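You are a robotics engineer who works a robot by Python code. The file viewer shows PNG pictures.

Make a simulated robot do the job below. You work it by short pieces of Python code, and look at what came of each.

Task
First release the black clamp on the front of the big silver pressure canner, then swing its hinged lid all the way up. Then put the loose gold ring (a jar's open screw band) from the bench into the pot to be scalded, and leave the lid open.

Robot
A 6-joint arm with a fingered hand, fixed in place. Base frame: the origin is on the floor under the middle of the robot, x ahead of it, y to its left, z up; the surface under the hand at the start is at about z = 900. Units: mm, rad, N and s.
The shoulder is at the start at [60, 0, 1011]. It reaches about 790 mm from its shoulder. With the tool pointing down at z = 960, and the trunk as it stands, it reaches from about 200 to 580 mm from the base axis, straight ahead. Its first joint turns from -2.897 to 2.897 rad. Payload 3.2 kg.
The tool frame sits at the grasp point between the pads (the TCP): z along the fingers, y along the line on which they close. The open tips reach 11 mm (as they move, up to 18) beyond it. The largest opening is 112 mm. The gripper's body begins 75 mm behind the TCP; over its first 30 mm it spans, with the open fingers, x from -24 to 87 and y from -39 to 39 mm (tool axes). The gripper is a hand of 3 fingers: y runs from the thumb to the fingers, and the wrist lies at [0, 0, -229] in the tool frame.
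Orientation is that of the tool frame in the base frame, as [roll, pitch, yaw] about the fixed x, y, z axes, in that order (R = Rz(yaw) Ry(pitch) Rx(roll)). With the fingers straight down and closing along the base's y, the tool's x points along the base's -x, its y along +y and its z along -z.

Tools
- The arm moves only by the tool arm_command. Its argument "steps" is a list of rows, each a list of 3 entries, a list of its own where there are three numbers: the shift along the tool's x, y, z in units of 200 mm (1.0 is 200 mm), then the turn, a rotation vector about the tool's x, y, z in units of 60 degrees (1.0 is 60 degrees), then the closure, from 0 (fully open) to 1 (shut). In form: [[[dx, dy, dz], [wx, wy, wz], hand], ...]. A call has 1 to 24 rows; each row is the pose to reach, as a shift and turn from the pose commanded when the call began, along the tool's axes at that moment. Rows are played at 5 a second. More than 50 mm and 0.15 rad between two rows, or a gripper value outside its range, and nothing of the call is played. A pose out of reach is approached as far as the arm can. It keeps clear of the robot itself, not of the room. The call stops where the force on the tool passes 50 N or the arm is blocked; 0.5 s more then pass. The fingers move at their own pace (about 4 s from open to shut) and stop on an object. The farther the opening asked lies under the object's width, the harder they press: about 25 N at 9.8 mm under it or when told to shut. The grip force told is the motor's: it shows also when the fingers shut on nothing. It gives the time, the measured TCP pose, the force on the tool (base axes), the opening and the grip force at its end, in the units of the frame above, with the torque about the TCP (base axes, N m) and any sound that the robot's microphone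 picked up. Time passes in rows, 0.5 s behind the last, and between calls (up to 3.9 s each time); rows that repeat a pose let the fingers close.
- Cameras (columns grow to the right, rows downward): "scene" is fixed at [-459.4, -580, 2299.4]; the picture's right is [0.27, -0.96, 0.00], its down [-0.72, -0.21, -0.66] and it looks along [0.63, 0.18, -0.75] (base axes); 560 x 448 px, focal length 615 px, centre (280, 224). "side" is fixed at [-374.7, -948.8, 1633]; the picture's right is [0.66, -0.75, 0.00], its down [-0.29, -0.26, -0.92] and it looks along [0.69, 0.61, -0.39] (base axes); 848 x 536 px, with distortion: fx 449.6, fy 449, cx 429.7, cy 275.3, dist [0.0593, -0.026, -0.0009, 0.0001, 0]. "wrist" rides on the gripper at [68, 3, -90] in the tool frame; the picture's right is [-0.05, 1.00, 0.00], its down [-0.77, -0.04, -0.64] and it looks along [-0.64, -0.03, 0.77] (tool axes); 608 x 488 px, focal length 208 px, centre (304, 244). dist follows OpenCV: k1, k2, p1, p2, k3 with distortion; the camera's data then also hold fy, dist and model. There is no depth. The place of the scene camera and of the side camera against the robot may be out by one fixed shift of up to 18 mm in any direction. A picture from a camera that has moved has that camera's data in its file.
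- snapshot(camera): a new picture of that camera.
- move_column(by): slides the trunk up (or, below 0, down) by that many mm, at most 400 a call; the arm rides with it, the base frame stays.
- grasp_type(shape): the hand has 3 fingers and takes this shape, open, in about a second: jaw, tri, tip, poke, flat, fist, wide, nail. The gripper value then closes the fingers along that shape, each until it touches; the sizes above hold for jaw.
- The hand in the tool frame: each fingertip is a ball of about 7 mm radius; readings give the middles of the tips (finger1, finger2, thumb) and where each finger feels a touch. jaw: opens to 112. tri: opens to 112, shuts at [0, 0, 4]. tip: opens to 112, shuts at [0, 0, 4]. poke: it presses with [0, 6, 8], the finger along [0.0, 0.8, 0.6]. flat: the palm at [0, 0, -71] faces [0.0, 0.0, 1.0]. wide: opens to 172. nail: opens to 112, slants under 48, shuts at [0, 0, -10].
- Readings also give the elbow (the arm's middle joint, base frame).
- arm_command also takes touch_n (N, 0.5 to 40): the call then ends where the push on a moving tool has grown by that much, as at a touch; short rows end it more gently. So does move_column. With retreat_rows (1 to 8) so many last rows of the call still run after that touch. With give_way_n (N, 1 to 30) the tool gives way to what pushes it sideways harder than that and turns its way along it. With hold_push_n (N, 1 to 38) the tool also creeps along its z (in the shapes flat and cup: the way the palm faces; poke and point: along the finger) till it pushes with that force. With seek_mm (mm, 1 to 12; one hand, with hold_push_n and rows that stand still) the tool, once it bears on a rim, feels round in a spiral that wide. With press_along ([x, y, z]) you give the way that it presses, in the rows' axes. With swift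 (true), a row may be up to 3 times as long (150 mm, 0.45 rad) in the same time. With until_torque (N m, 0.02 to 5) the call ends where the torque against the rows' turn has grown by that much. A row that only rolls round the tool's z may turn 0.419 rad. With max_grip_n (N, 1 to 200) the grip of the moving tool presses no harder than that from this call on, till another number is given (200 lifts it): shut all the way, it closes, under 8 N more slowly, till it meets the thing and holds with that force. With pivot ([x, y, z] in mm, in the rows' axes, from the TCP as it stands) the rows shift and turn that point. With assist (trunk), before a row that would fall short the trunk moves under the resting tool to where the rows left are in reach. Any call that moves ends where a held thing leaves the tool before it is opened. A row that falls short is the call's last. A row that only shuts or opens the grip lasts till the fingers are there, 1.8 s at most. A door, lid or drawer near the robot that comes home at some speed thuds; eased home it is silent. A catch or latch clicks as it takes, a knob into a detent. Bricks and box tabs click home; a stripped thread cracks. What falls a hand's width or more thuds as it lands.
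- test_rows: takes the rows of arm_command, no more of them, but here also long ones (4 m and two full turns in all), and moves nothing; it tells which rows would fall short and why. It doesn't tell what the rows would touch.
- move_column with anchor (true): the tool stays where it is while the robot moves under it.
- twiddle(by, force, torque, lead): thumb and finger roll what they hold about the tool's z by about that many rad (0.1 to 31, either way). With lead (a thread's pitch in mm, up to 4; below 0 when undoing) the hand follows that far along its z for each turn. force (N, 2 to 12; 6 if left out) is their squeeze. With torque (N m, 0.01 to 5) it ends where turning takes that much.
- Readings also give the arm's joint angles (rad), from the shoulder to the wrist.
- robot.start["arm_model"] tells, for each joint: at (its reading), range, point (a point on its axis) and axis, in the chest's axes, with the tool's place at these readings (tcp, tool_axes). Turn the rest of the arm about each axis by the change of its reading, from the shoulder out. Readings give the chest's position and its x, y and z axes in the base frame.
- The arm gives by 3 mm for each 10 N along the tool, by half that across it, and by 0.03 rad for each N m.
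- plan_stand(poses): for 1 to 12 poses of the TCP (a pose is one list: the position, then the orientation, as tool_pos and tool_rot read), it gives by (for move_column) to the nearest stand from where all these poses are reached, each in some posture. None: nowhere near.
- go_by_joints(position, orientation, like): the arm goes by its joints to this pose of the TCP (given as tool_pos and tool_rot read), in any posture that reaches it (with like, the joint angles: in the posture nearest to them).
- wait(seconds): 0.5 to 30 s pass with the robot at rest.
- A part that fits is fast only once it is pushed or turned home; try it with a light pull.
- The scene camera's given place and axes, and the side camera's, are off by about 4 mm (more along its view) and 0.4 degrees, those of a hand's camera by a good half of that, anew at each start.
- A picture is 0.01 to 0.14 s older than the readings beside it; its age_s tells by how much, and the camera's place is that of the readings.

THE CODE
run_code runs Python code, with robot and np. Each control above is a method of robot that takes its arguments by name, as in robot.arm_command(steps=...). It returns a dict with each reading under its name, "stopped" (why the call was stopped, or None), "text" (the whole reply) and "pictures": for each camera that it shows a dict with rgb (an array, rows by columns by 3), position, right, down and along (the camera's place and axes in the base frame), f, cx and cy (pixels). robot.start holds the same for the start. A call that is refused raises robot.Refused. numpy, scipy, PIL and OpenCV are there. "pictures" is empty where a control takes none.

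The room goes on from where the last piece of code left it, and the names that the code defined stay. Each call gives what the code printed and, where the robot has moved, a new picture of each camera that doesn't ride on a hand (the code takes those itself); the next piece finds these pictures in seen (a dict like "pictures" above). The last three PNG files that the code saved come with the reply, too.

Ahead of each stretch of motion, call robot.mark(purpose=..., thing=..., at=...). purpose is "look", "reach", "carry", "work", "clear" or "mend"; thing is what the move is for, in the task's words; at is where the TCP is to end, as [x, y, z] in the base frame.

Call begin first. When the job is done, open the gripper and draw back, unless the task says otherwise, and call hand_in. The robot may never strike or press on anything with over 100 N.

Request:
begin()

```text
The code runs in /workdir/runs/start0.
t: 0.0
tool_pos: [375.8, -80.3, 1024.7]
tool_rot: [3.14, 0.0, -3.141]
wrist_force: [0.1, -0.2, 0.4]
ft_torque: [-0.01, 0.01, -0.01]
gripper_width: 112.0
gripper_force: 0.1
shape: jaw
fingertips: [[9.9, 62.7, 4.8], [-9.8, 62.4, 4.8], [0.4, -62.8, 4.9]]
joint angles: [0.246, 0.113, 0.0, 1.772, -0.433, 1.494, -2.251]
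elbow: [123.2, -17.8, 1300.2]
trunk travel left (down, up): [-494.0, 96.0]
chest position: [-0.1, 0.4, 1010.8]
chest axes: [[1.0, 0.0, 0.0], [0.0, 1.0, -0.0001], [0.0, 0.0001, 1.0]]
at 0 s; pictures: scene, side
```

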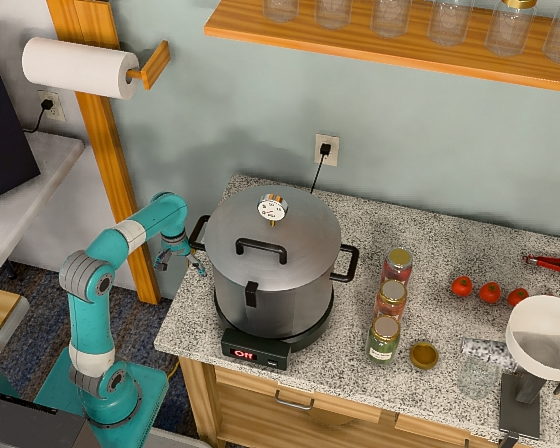

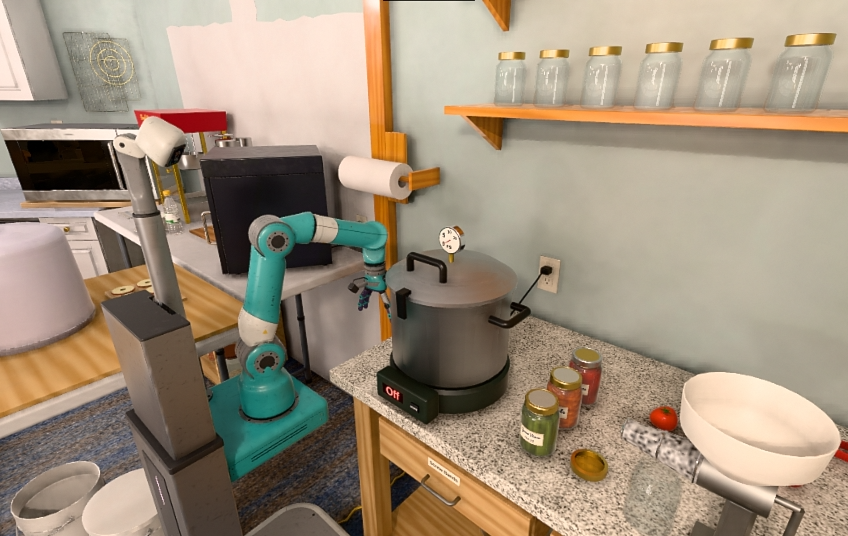

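```python
from PIL import Image
import cv2, json
s=robot.start
print({k:v for k,v in s.items() if k not in('pictures','text')})
P=s['pictures']
for k,v in P.items():
    print(k,{a:b for a,b in v.items() if a!='rgb'})
w=robot.snapshot(camera='wrist')
print(w['text'])
W0=w['pictures']['wrist']
print({a:b for a,b in W0.items() if a!='rgb'})
def crop(p,box,sc,name):
    im=Image.fromarray(p['rgb']).crop(box)
    im=im.resize((im.width*sc,im.height*sc),Image.BICUBIC); im.save(name)
crop(P['scene'],(170,160,450,400),4,'a.png')
crop(P['side'],(340,200,630,500),4,'b.png')
crop(W0,(0,0,608,488),2,'c.png')
```

```text
{'stopped': None, 't': 0.0, 'tool_pos': [375.8, -80.3, 1024.7], 'tool_rot': [3.14, 0.0, -3.141], 'wrist_force': [0.1, -0.2, 0.4], 'ft_torque': [-0.01, 0.01, -0.01], 'gripper_width': 112.0, 'gripper_force': 0.1, 'shape': 'jaw', 'fingertips': [[9.9, 62.7, 4.8], [-9.8, 62.4, 4.8], [0.4, -62.8, 4.9]], 'joint angles': [0.246, 0.113, 0.0, 1.772, -0.433, 1.494, -2.251], 'elbow': [123.2, -17.8, 1300.2], 'trunk travel left (down, up)': [-494.0, 96.0], 'chest position': [-0.1, 0.4, 1010.8], 'chest axes': [[1.0, 0.0, 0.0], [0.0, 1.0, -0.0001], [0.0, 0.0001, 1.0]], 'arm_model': {'at': [0.24662, 0.11257, 0.0, 1.77116, -0.43371, 1.49365, -2.25113], 'range': [[-2.86234, 2.86234], [-1.46608, 2.05949], [0.0, 0.0], [0.03491, 2.56563], [-2.86234, 2.86234], [-2.86234, 2.86234], [-3.00197, 3.00197]], 'point': [[60.0, 0.0, -152.2], [60.0, -0.1, 0.1], [69.7, -2.5, 88.2], [125.0, -16.4, 290.1], [212.2, -38.4, 296.6], [376.1, -79.7, 241.9], [376.1, -79.7, 171.9]], 'axis': [[0.0, 0.0001, -1.0], [0.2442, 0.9697, 0.0], [0.0, 0.0, 0.0], [0.2442, 0.9697, 0.0], [0.9226, -0.2323, -0.308], [0.5447, 0.6732, -0.5002], [0.0, 0.0, -1.0]], 'slides': [False, False, False, False, False, False, False], 'tcp':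 [376.1, -79.6, 13.2], 'tool_axes': [[-1.0, 0.0, 0.0], [0.0, 1.0, 0.0], [0.0, 0.0, -1.0]]}}
scene {'position': array([-459.4, -580. , 2299.4]), 'right': array([ 0.2735, -0.9619,  0.    ]), 'down': array([-0.7242, -0.2059, -0.6582]), 'along': array([ 0.6331,  0.18  , -0.7529]), 'f': 615.4, 'cx': 280.0, 'cy': 224.0, 'age_s': 0.097}
wrist {'position': array([ 308.6,  -77.7, 1114. ]), 'right': array([0.0467, 0.9989, 0.    ]), 'down': array([ 0.7713, -0.0361,  0.6354]), 'along': array([ 0.6347, -0.0297, -0.7722]), 'f': 208.4, 'cx': 304.0, 'cy': 244.0, 'age_s': 0.027}
side {'position': array([-374.7, -948.8, 1633. ]), 'right': array([ 0.6645, -0.7473,  0.    ]), 'down': array([-0.2947, -0.262 , -0.919 ]), 'along': array([ 0.6867,  0.6106, -0.3944]), 'f': 449.6, 'cx': 429.7, 'cy': 275.3, 'fy': 449.0, 'dist': array([ 0.0593, -0.026 , -0.0009,  0.0001,  0.    ]), 'model': 'radial', 'age_s': 0.07}
taken
{'position': array([ 308.6,  -77.7, 1114. ]), 'right': array([0.0467, 0.9989, 0.    ]), 'down': array([ 0.7713, -0.0361,  0.6354]), 'along': array([ 0.6347, -0.0297, -0.7722]), 'f': 208.4, 'cx': 304.0, 'cy': 244.0, 'age_s': 0.027}
at 0 s; pictures: a.png, b.png, c.png
```

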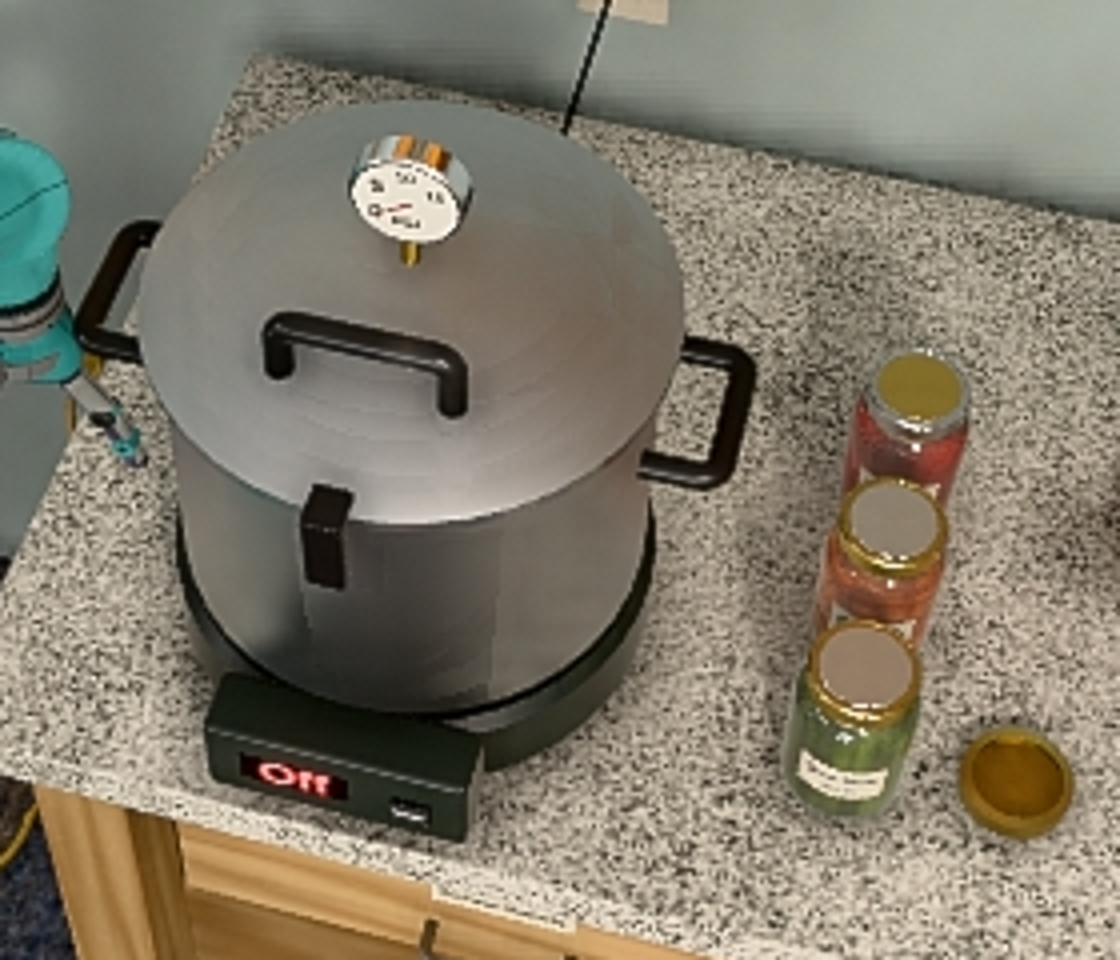

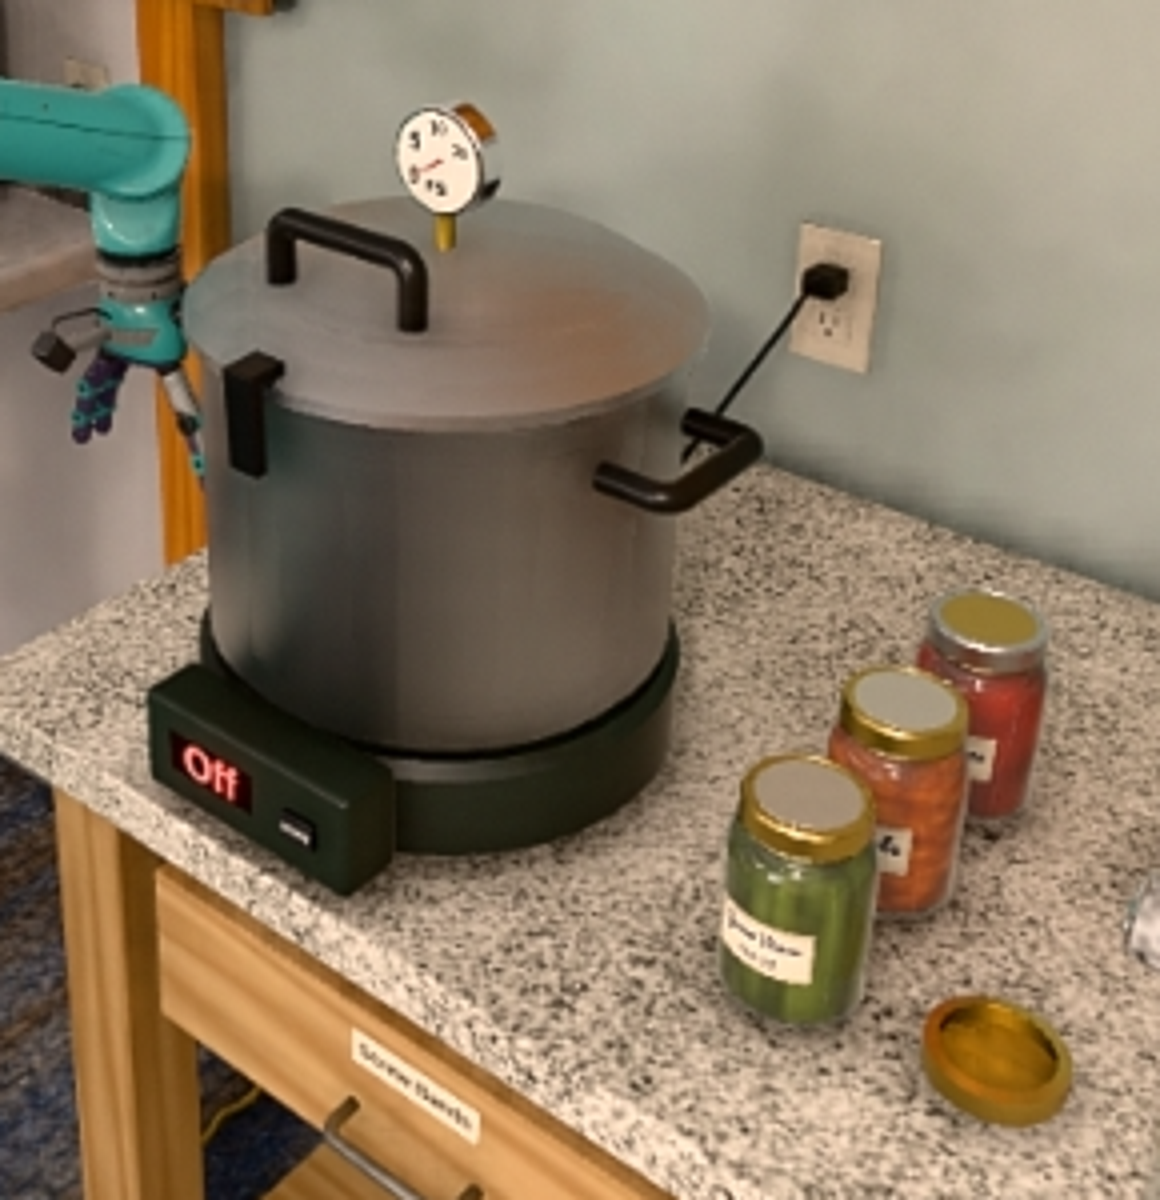

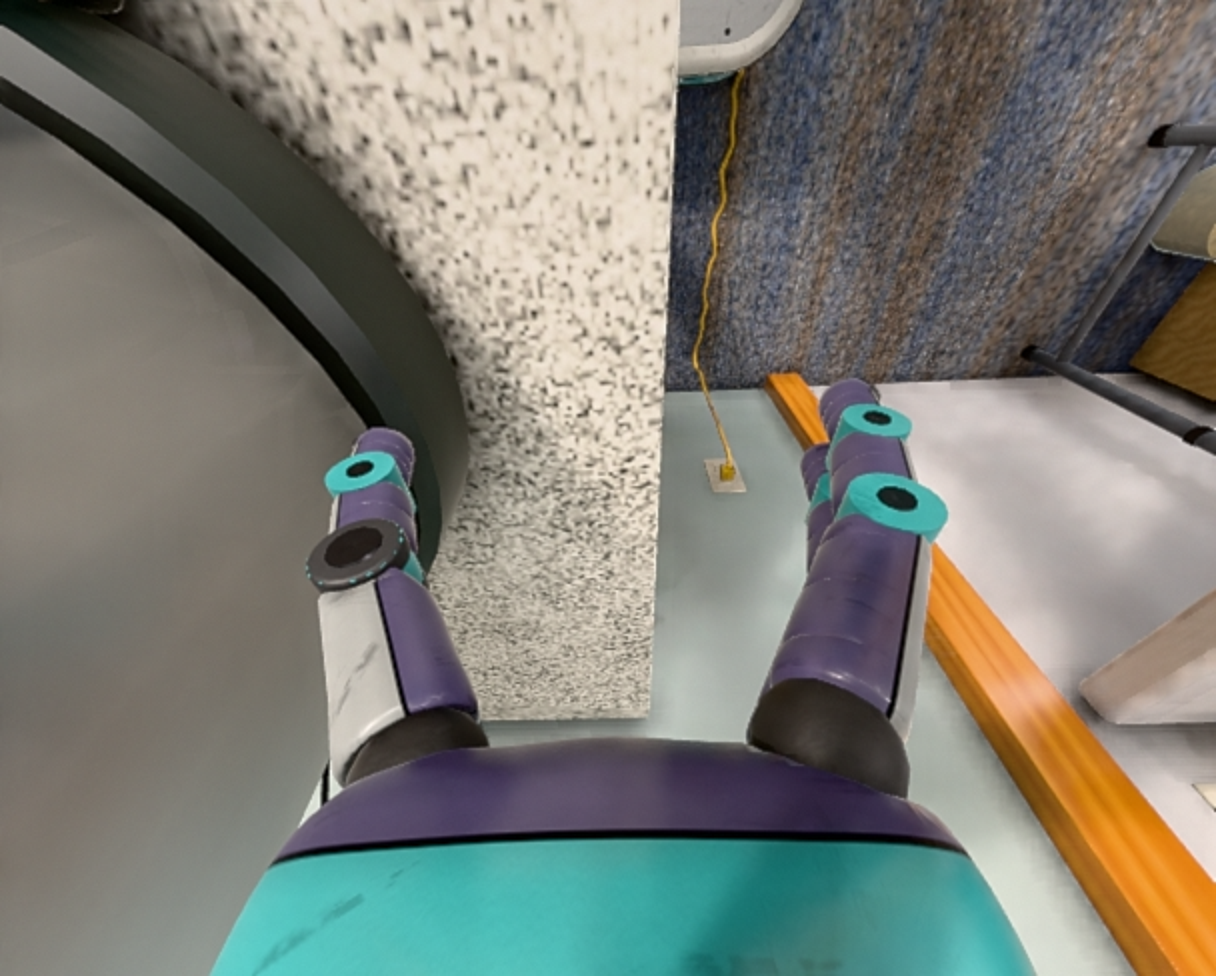

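```python
from scipy.spatial.transform import Rotation as Rot
np.set_printoptions(precision=2,suppress=True)
def ray(p,u,v):
    if 'dist' in p:
        K=np.array([[p['f'],0,p['cx']],[0,p['fy'],p['cy']],[0,0,1]])
        x,y=cv2.undistortPoints(np.array([[[u,v]]],float),K,np.array(p['dist']))[0,0]
    else:
        x,y=(u-p['cx'])/p['f'],(v-p['cy'])/p['f']
    d=p['along']+x*p['right']+y*p['down']
    return np.array(p['position'],float),d/np.linalg.norm(d)
def proj(p,X):
    X=np.atleast_2d(X)-p['position']
    c=np.c_[X@p['right'],X@p['down'],X@p['along']]
    if 'dist' in p:
        K=np.array([[p['f'],0,p['cx']],[0,p['fy'],p['cy']],[0,0,1]])
        return cv2.projectPoints(c,np.zeros(3),np.zeros(3),K,np.array(p['dist']))[0][:,0]
    return np.c_[p['cx']+p['f']*c[:,0]/c[:,2],p['cy']+p['f']*c[:,1]/c[:,2]]
def tri(*rs):
    A=np.zeros((3,3));b=np.zeros(3)
    for o,d in rs:
        M=np.eye(3)-np.outer(d,d);A+=M;b+=M@o
    X=np.linalg.solve(A,b)
    return X,[float(np.linalg.norm(np.cross(X-o,d)).round(1)) for o,d in rs]
def onz(r,z):
    o,d=r;return o+d*(z-o[2])/d[2]
sc=lambda u,v:ray(P['scene'],170+u/4-.5,160+v/4-.5)
sd=lambda u,v:ray(P['side'],340+u/4-.5,200+v/4-.5)
pts={'clamp bot R':((343,588),(253,477)),
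'clamp bot L':((307,582),(232,467)),
'clamp top front R':((341,528),(247,382)),
'clamp top front L':((302,521),(223,370)),
'clamp top back R':((354,491),(285,364)),
'clamp top back L':((313,484),(258,351)),
'handle foot R':((453,408),(412,326)),
'handle foot L':((279,371),(282,279)),
'handle cor R':((450,357),(408,260)),
'handle cor L':((279,324),(284,219)),
'gauge foot':((410,262),(446,247)),
'gauge ctr':((406,202),(438,160)),
'ring top':((1017,777),(997,1049)),
'green lid':((865,666),(807,795)),
'orange lid':((894,521),(905,700)),
'red lid':((919,387),(987,620)),
'off':((293,777),(211,772)),
'box bot R':((463,840),(345,896)),
'side handle front':((720,478),(672,502)),
'side handle back':((743,358),(752,440)),
'plug':((620,-42),(825,280)),
}
for k,(a,b) in pts.items(): print(k,*tri(sc(*a),sd(*b)))
crop(P['scene'],(225,225,305,320),12,'a.png')
crop(P['side'],(380,240,460,335),12,'b.png')
crop(P['side'],(560,435,620,490),14,'c.png')
```

```text
clamp bot R [ 253.52 -316.12 1147.76] [5.7, 5.7]
clamp bot L [ 255.04 -295.71 1145.28] [4.1, 4.1]
clamp top front R [ 250.99 -317.06 1208.52] [6.6, 6.6]
clamp top front L [ 251.33 -296.09 1208.27] [5.1, 5.1]
clamp top back R [ 278.02 -317.38 1208.93] [4.5, 4.5]
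clamp top back L [ 277.27 -295.34 1209.71] [3.2, 3.2]
handle foot R [ 338.49 -357.02 1222.99] [3.2, 3.2]
handle foot L [ 335.88 -257.48 1224.96] [2.8, 2.8]
handle cor R [ 340.79 -353.37 1262.15] [4.7, 4.7]
handle cor L [ 338.37 -258.25 1262.84] [3.3, 3.3]
gauge foot [ 429.15 -306.53 1230.56] [2.2, 2.2]
gauge ctr [ 421.25 -306.41 1289.12] [3.0, 3.0]
ring top [ 397.52 -716.81  890.44] [3.5, 3.5]
green lid [ 374.99 -606.62 1009.61] [3.9, 3.9]
orange lid [ 486.13 -607.15 1011.1 ] [3.0, 3.0]
red lid [ 599.39 -606.03 1009.79] [3.0, 3.0]
off [ 246.83 -279.15  930.82] [5.6, 5.6]
box bot R [ 251.27 -387.31  895.7 ] [6.5, 6.5]
side handle front [ 390.7  -502.18 1142.7 ] [4.0, 4.0]
side handle back [ 481.8  -497.89 1143.76] [3.3, 3.3]
plug [ 889.85 -331.56 1072.74] [2.1, 2.1]
at 0 s; pictures: a.png, b.png, c.png
```

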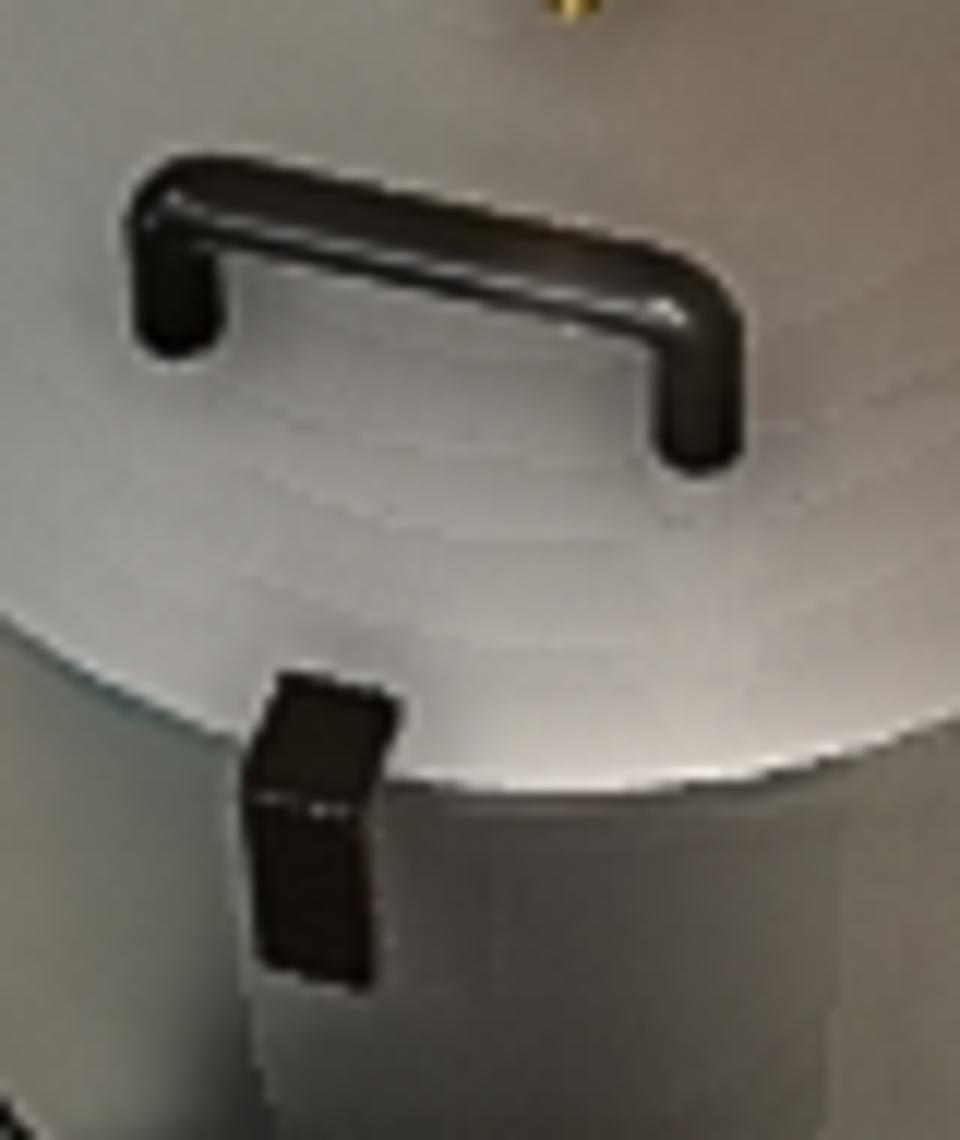

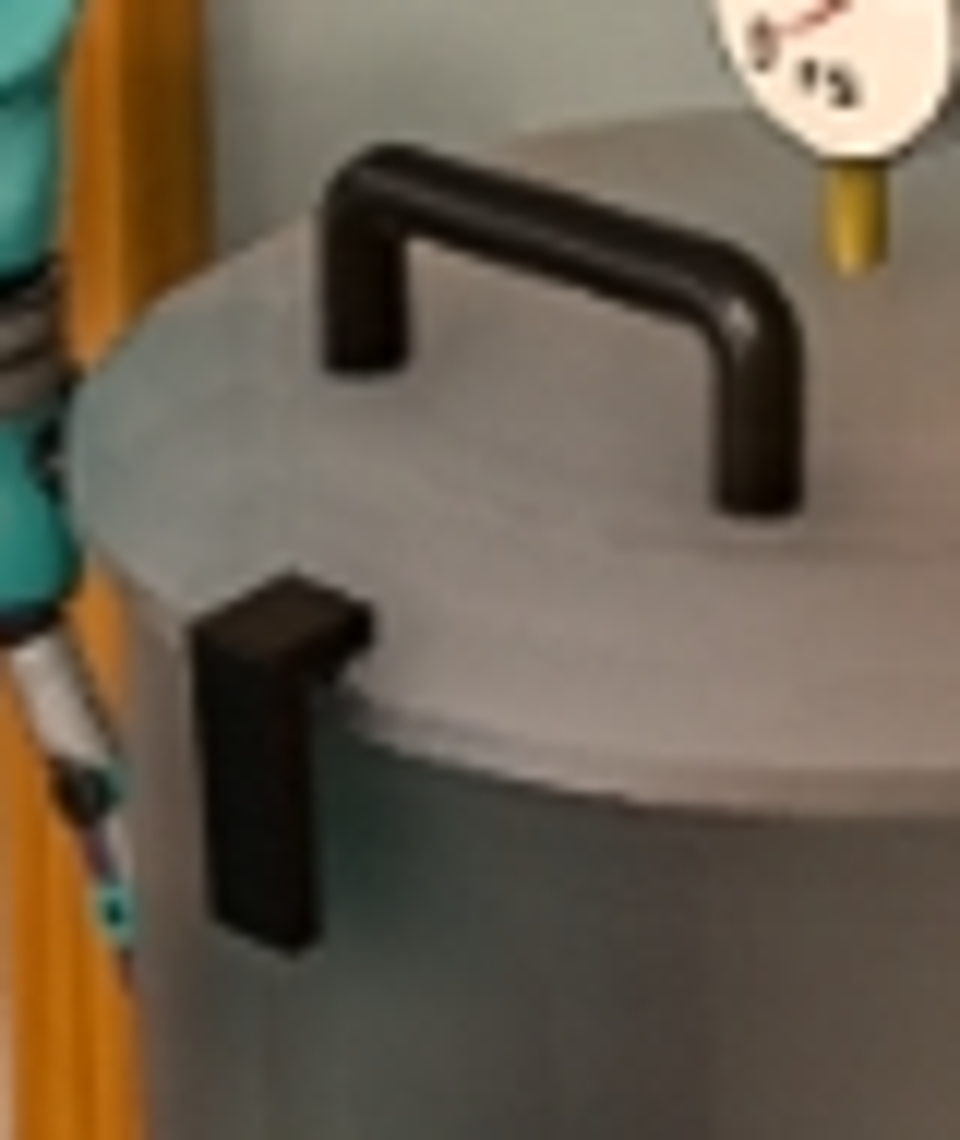

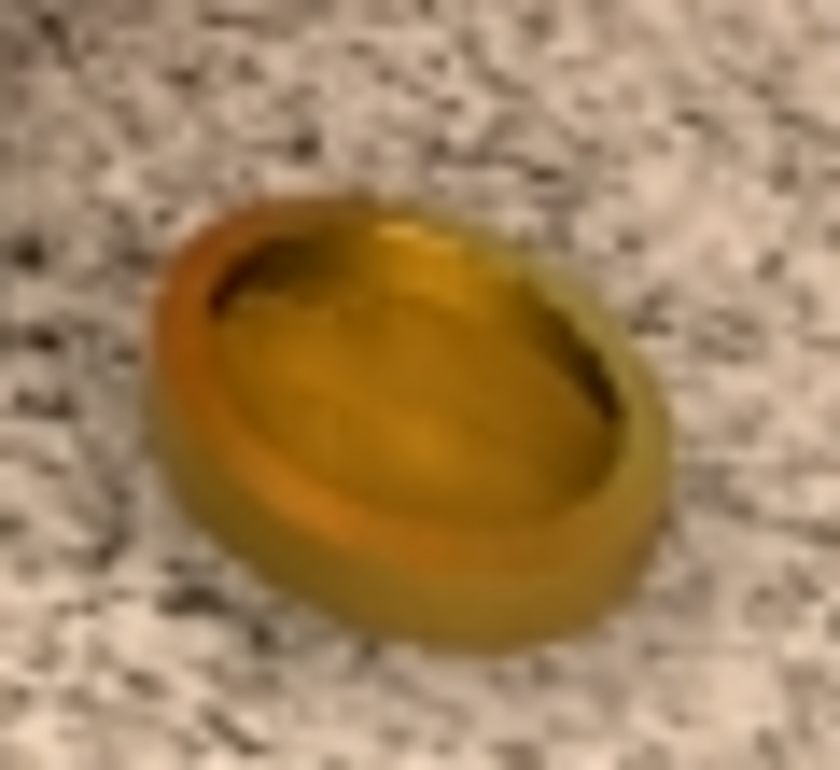

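```python
crop(P['side'],(60,230,260,370),6,'a.png')
crop(P['side'],(0,0,848,536),2,'b.png')
crop(P['scene'],(0,0,560,448),3,'c.png')
```

```text
at 0 s; pictures: a.png, b.png, c.png
```

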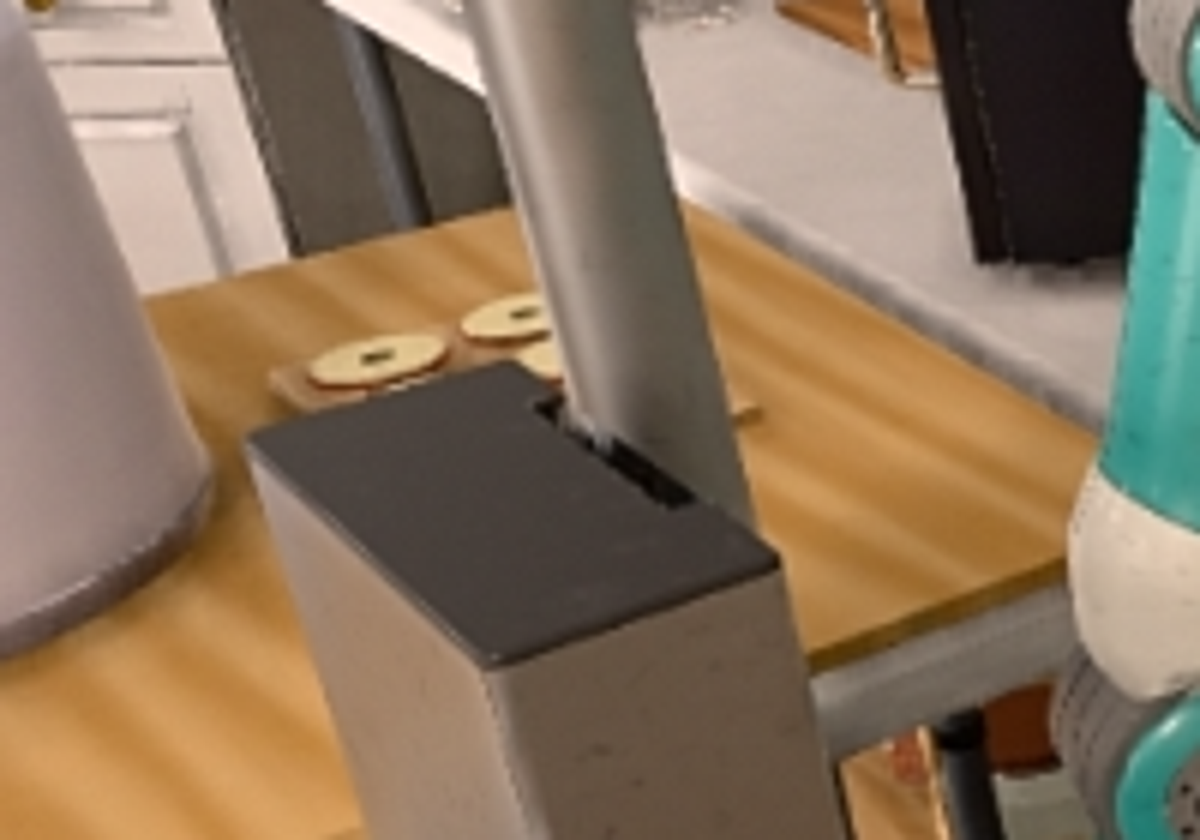

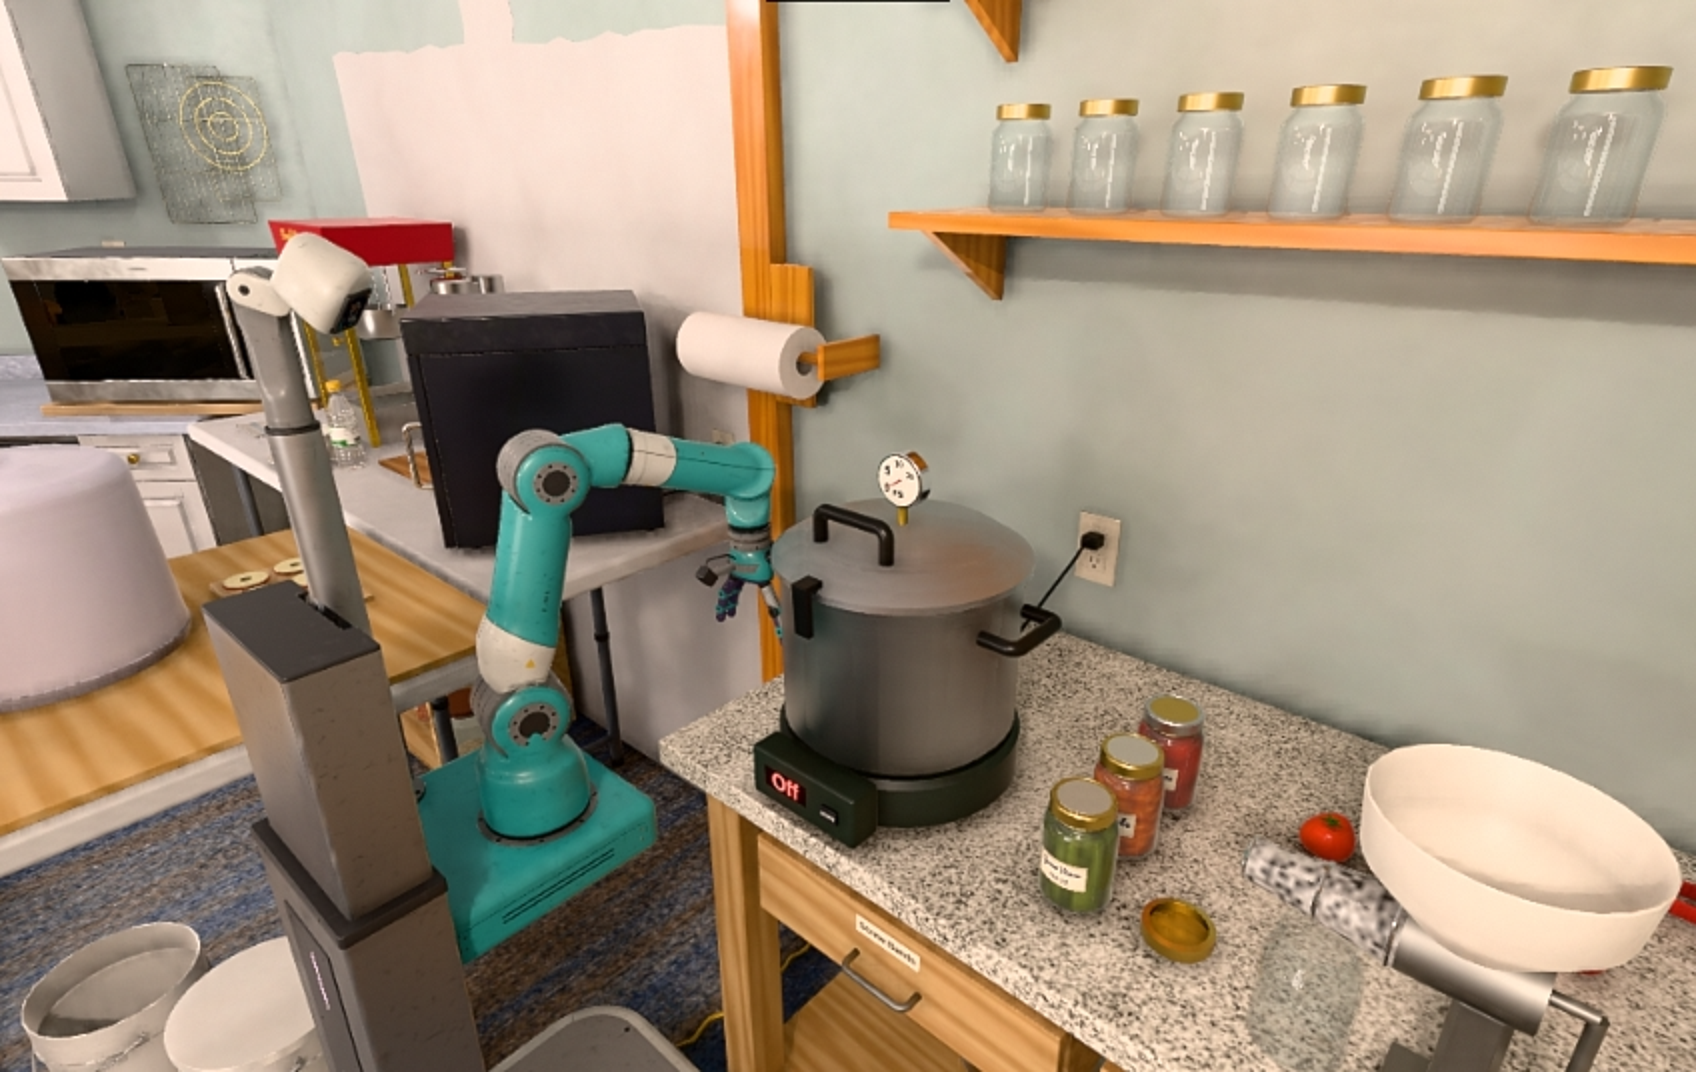

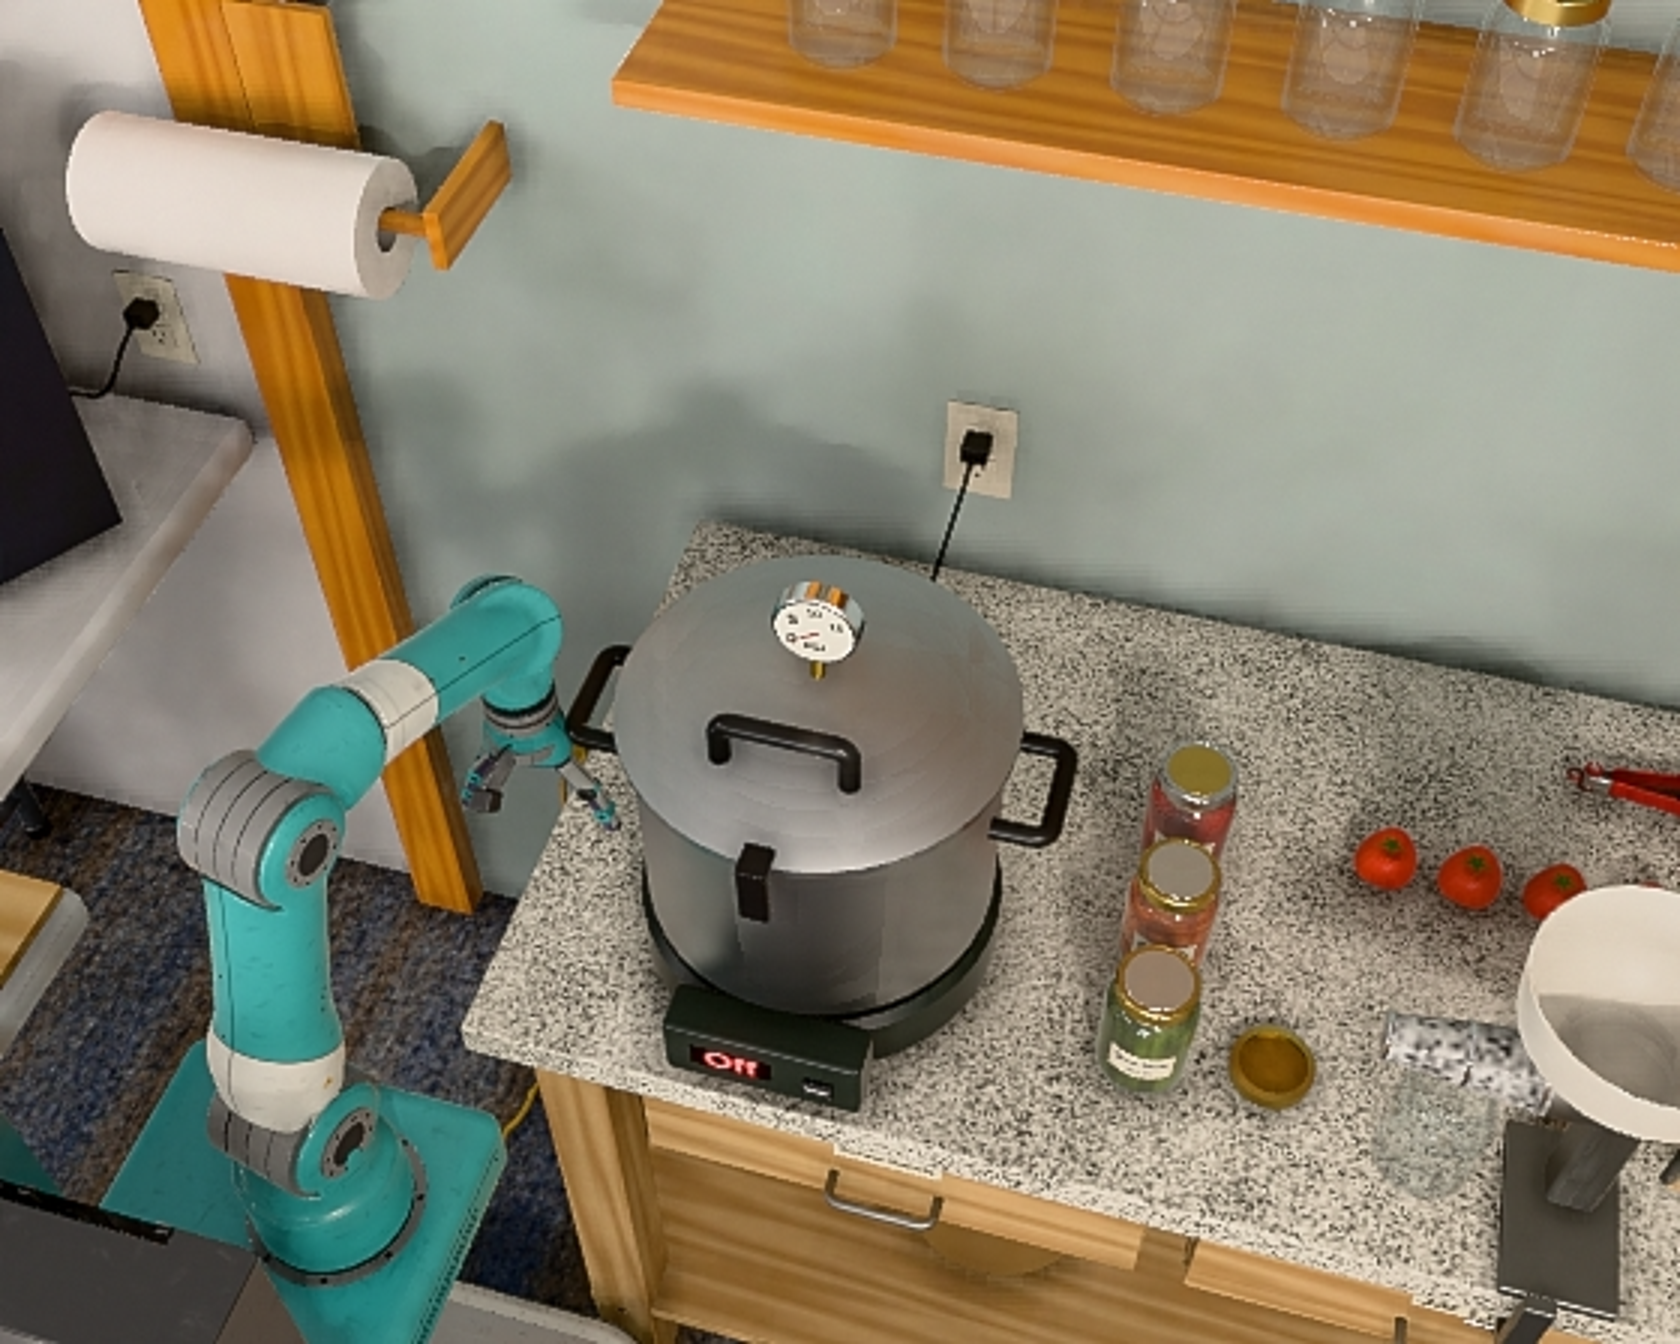

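```python
crop(W0,(0,0,160,100),6,'a.png')
crop(P['scene'],(140,180,240,300),10,'b.png')
crop(P['side'],(330,205,420,330),10,'c.png')
for pos,rot in [([390,-717,915],[3.14,0,0]),([375,-685,915],[0,1.7,-1.13]),([260,-306,1200],[3.14,0,0]),([340,-306,1270],[3.14,0,1.57])]:
    try:
        r=robot.plan_stand(poses=[pos+rot]); print(r['text'])
    except Exception as e: print('E',e)
```

```text
by: None
by: 0.0
by: None
by: None
at 0 s; pictures: scene, side, a.png, b.png, c.png
```

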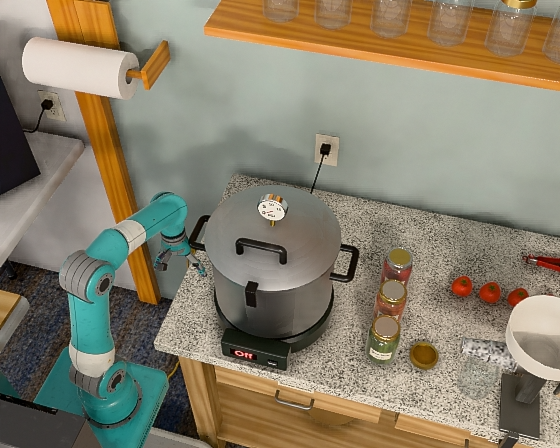

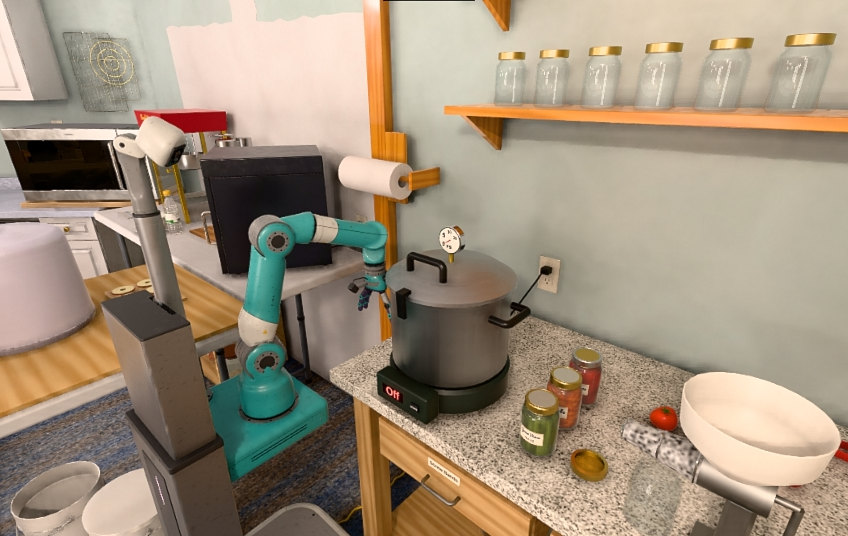

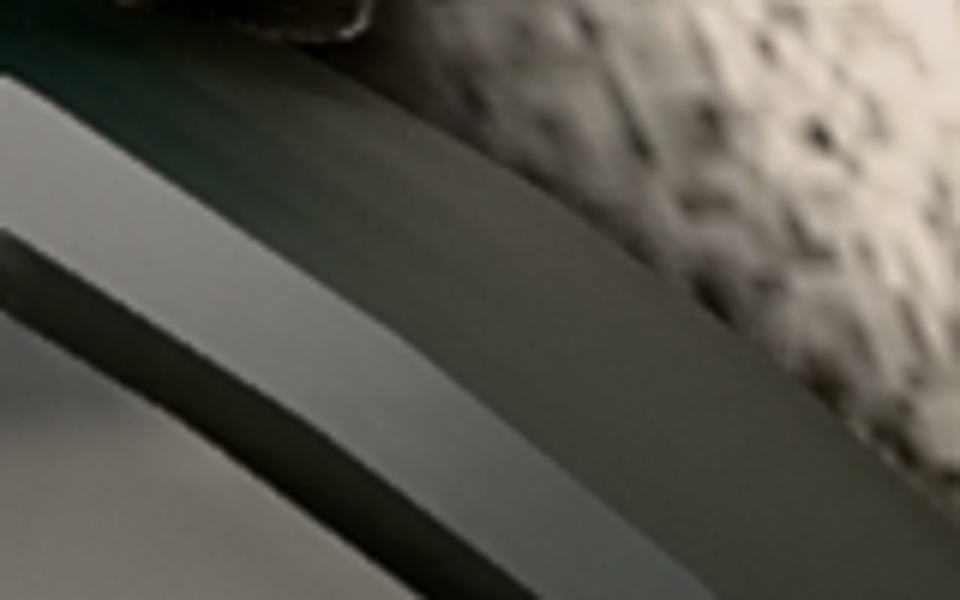

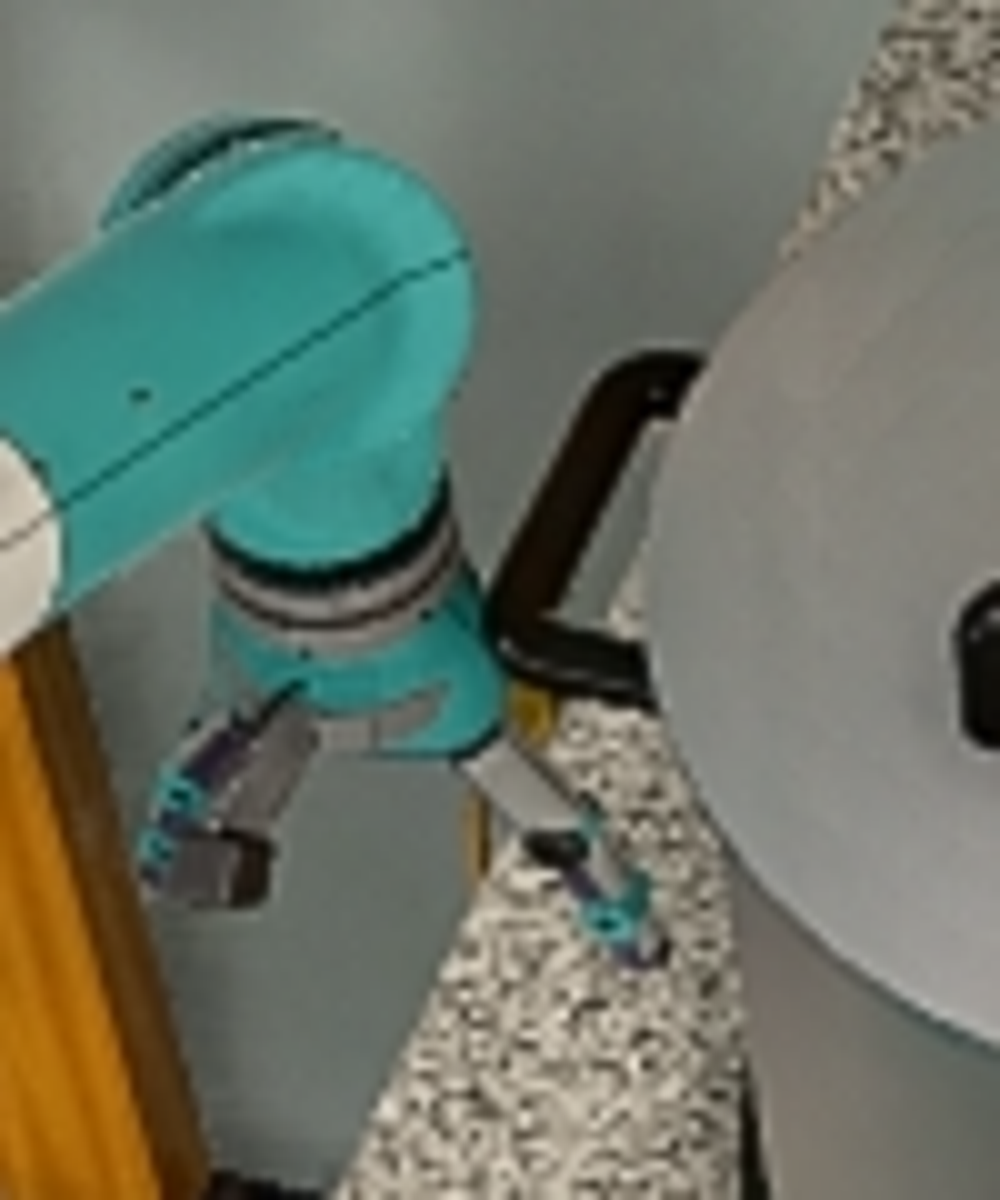

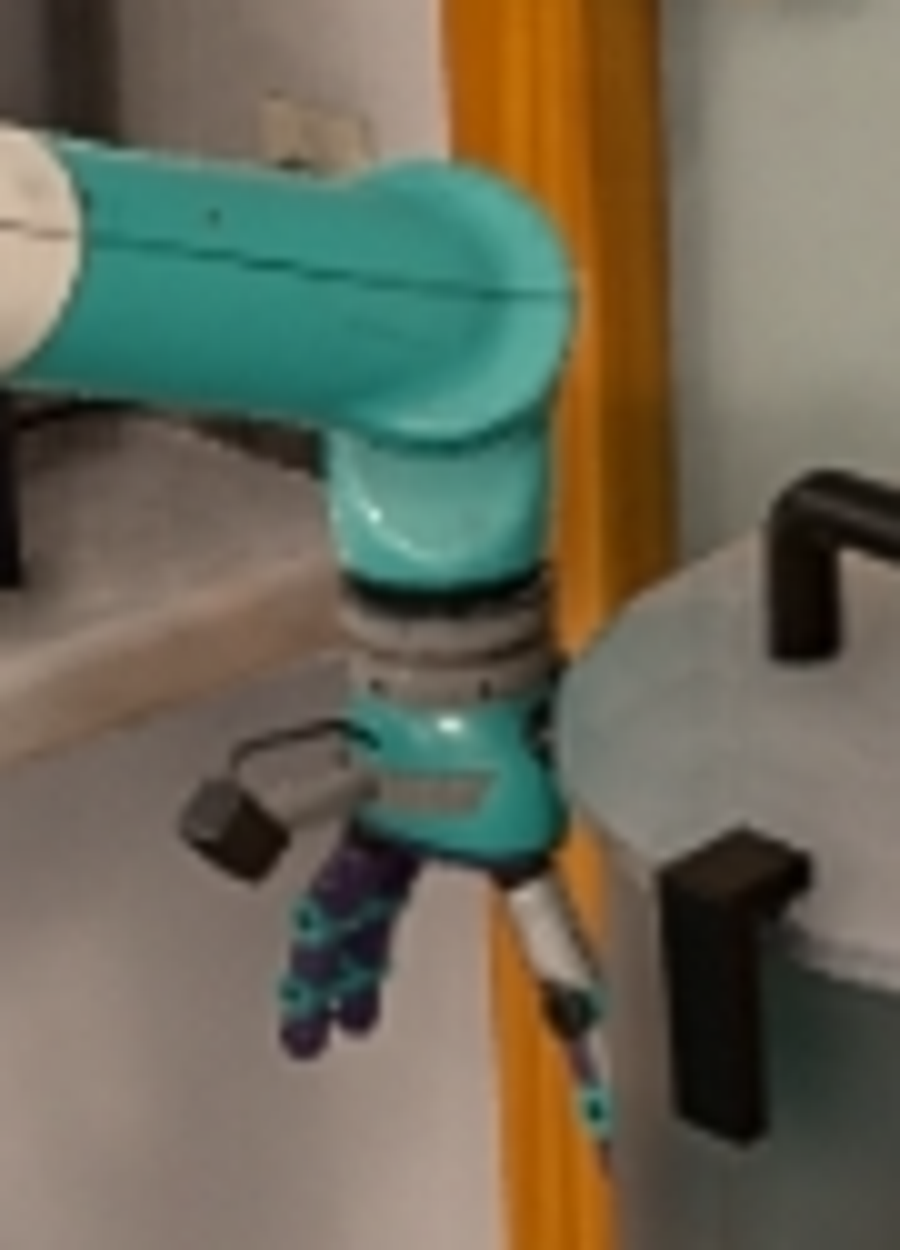

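```python
def Rof(r): return Rot.from_euler('xyz',r['tool_rot']).as_matrix()
def tips(r): return np.array(r['tool_pos'])+np.array(r['fingertips'])@Rof(r).T
T=tips(s);print(T)
print('scene',proj(P['scene'],T),'seen thumb',(140+64.5-.5,180+94.5-.5))
print('side',proj(P['side'],T),'seen',(330+30.3-.5,205+103.7-.5),(330+35.6-.5,205+101.4-.5))
print('cam',proj(P['scene'],W0['position']),proj(P['side'],W0['position']))
wr=lambda u,v:ray(W0,u/2-.5,v/2-.5)
s3=lambda u,v:ray(P['scene'],u/3-.5,v/3-.5)
d2=lambda u,v:ray(P['side'],u/2-.5,v/2-.5)
print('corner back',tri(wr(648,717),s3(702,521)))
print('corner front',tri(d2(660,742),s3(463,1027)))
print('plug',tri(wr(728,472),ray(P['scene'],193,251)))
print('elbow',tri(d2(555,483),s3(314,858)))
print('shoulder',tri(d2(534,721),s3(347,1143)))
print('shelf corner',tri(d2(889,213),s3(613,80)))
for z in (880,900): print(z,onz(wr(648,717),z),onz(wr(679,5),z),onz(s3(702,521),z),onz(s3(463,1027),z),onz(d2(660,742),z))
AM=s['arm_model']
q0=np.array(AM['at']);RNG=np.array(AM['range']);AP=np.array(AM['point']);AX=np.array(AM['axis'])
def fk(q,cz):
    R=np.eye(3);t=np.zeros(3);pts=[]
    for i in range(7):
        pts.append(R@AP[i]+t)
        if i==2: continue
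        Ri=Rot.from_rotvec(AX[i]/np.linalg.norm(AX[i])*(q[i]-q0[i])).as_matrix()
        t=R@(AP[i]-Ri@AP[i])+t;R=R@Ri
    c=np.array([0,0,cz])
    return R@np.array(AM['tcp'])+t+c,R@np.array(AM['tool_axes']).T,np.array(pts)+c
print(fk(q0,1010.8))
print(fk(np.zeros(7),0))
```

```text
[[ 365.86  -17.6  1020.  ]
 [ 385.56  -17.89 1020.  ]
 [ 375.44 -143.09 1019.7 ]]
scene [[157.75 273.89]
 [160.87 268.03]
 [204.8  281.89]] seen thumb (204.0, 274.0)
side [[360.12 309.77]
 [365.33 307.48]
 [392.36 322.59]] seen (359.8, 308.2) (365.1, 305.9)
cam [[165.6  274.53]] [[356.16 292.95]]
corner back (array([895.7 , -44.57, 884.67]), [10.3, 10.3])
corner front (array([236.77, -36.45, 888.84]), [7.0, 7.0])
plug (array([1001.79,  214.88,  242.42]), [17.9, 17.9])
elbow (array([ 123.17,  -50.87, 1303.39]), [4.3, 4.3])
shoulder (array([  59.54,  -41.43, 1014.71]), [5.3, 5.3])
shelf corner (array([ 658.19,  -86.87, 1570.03]), [2.7, 2.7])
880 [893.29 -53.44 880.  ] [269.38 -49.81 880.  ] [906.61 -32.   880.  ] [248.52 -34.51 880.  ] [235.91 -26.02 880.  ]
900 [843.32 -55.52 900.  ] [272.73 -52.19 900.  ] [887.36 -39.72 900.  ] [238.55 -42.2  900.  ] [219.69 -50.53 900.  ]
(array([ 376.1,  -79.6, 1024. ]), array([[-1.,  0.,  0.],
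       [ 0.,  1.,  0.],
       [ 0.,  0., -1.]]), array([[  60. ,    0. ,  858.6],
       [  60. ,   -0.1, 1010.9],
       [  69.7,   -2.5, 1099. ],
       [ 125. ,  -16.4, 1300.9],
       [ 212.2,  -38.4, 1307.4],
       [ 376.1,  -79.7, 1252.7],
       [ 376.1,  -79.7, 1182.7]]))
(array([ 60.1 ,  -0.1 , 785.71]), array([[-0., -1.,  0.],
       [ 1., -0.,  0.],
       [-0.,  0.,  1.]]), array([[  60.  ,    0.  , -152.2 ],
       [  60.02,   -0.1 ,    0.1 ],
       [  60.05,   -0.06,   88.76],
       [  94.03,   -0.03,  295.79],
       [  60.15,   -0.07,  379.36],
       [  60.17,   -0.1 ,  557.01],
       [  60.18,   -0.1 ,  627.01]]))
at 0 s; pictures: none, as the robot has not moved
```

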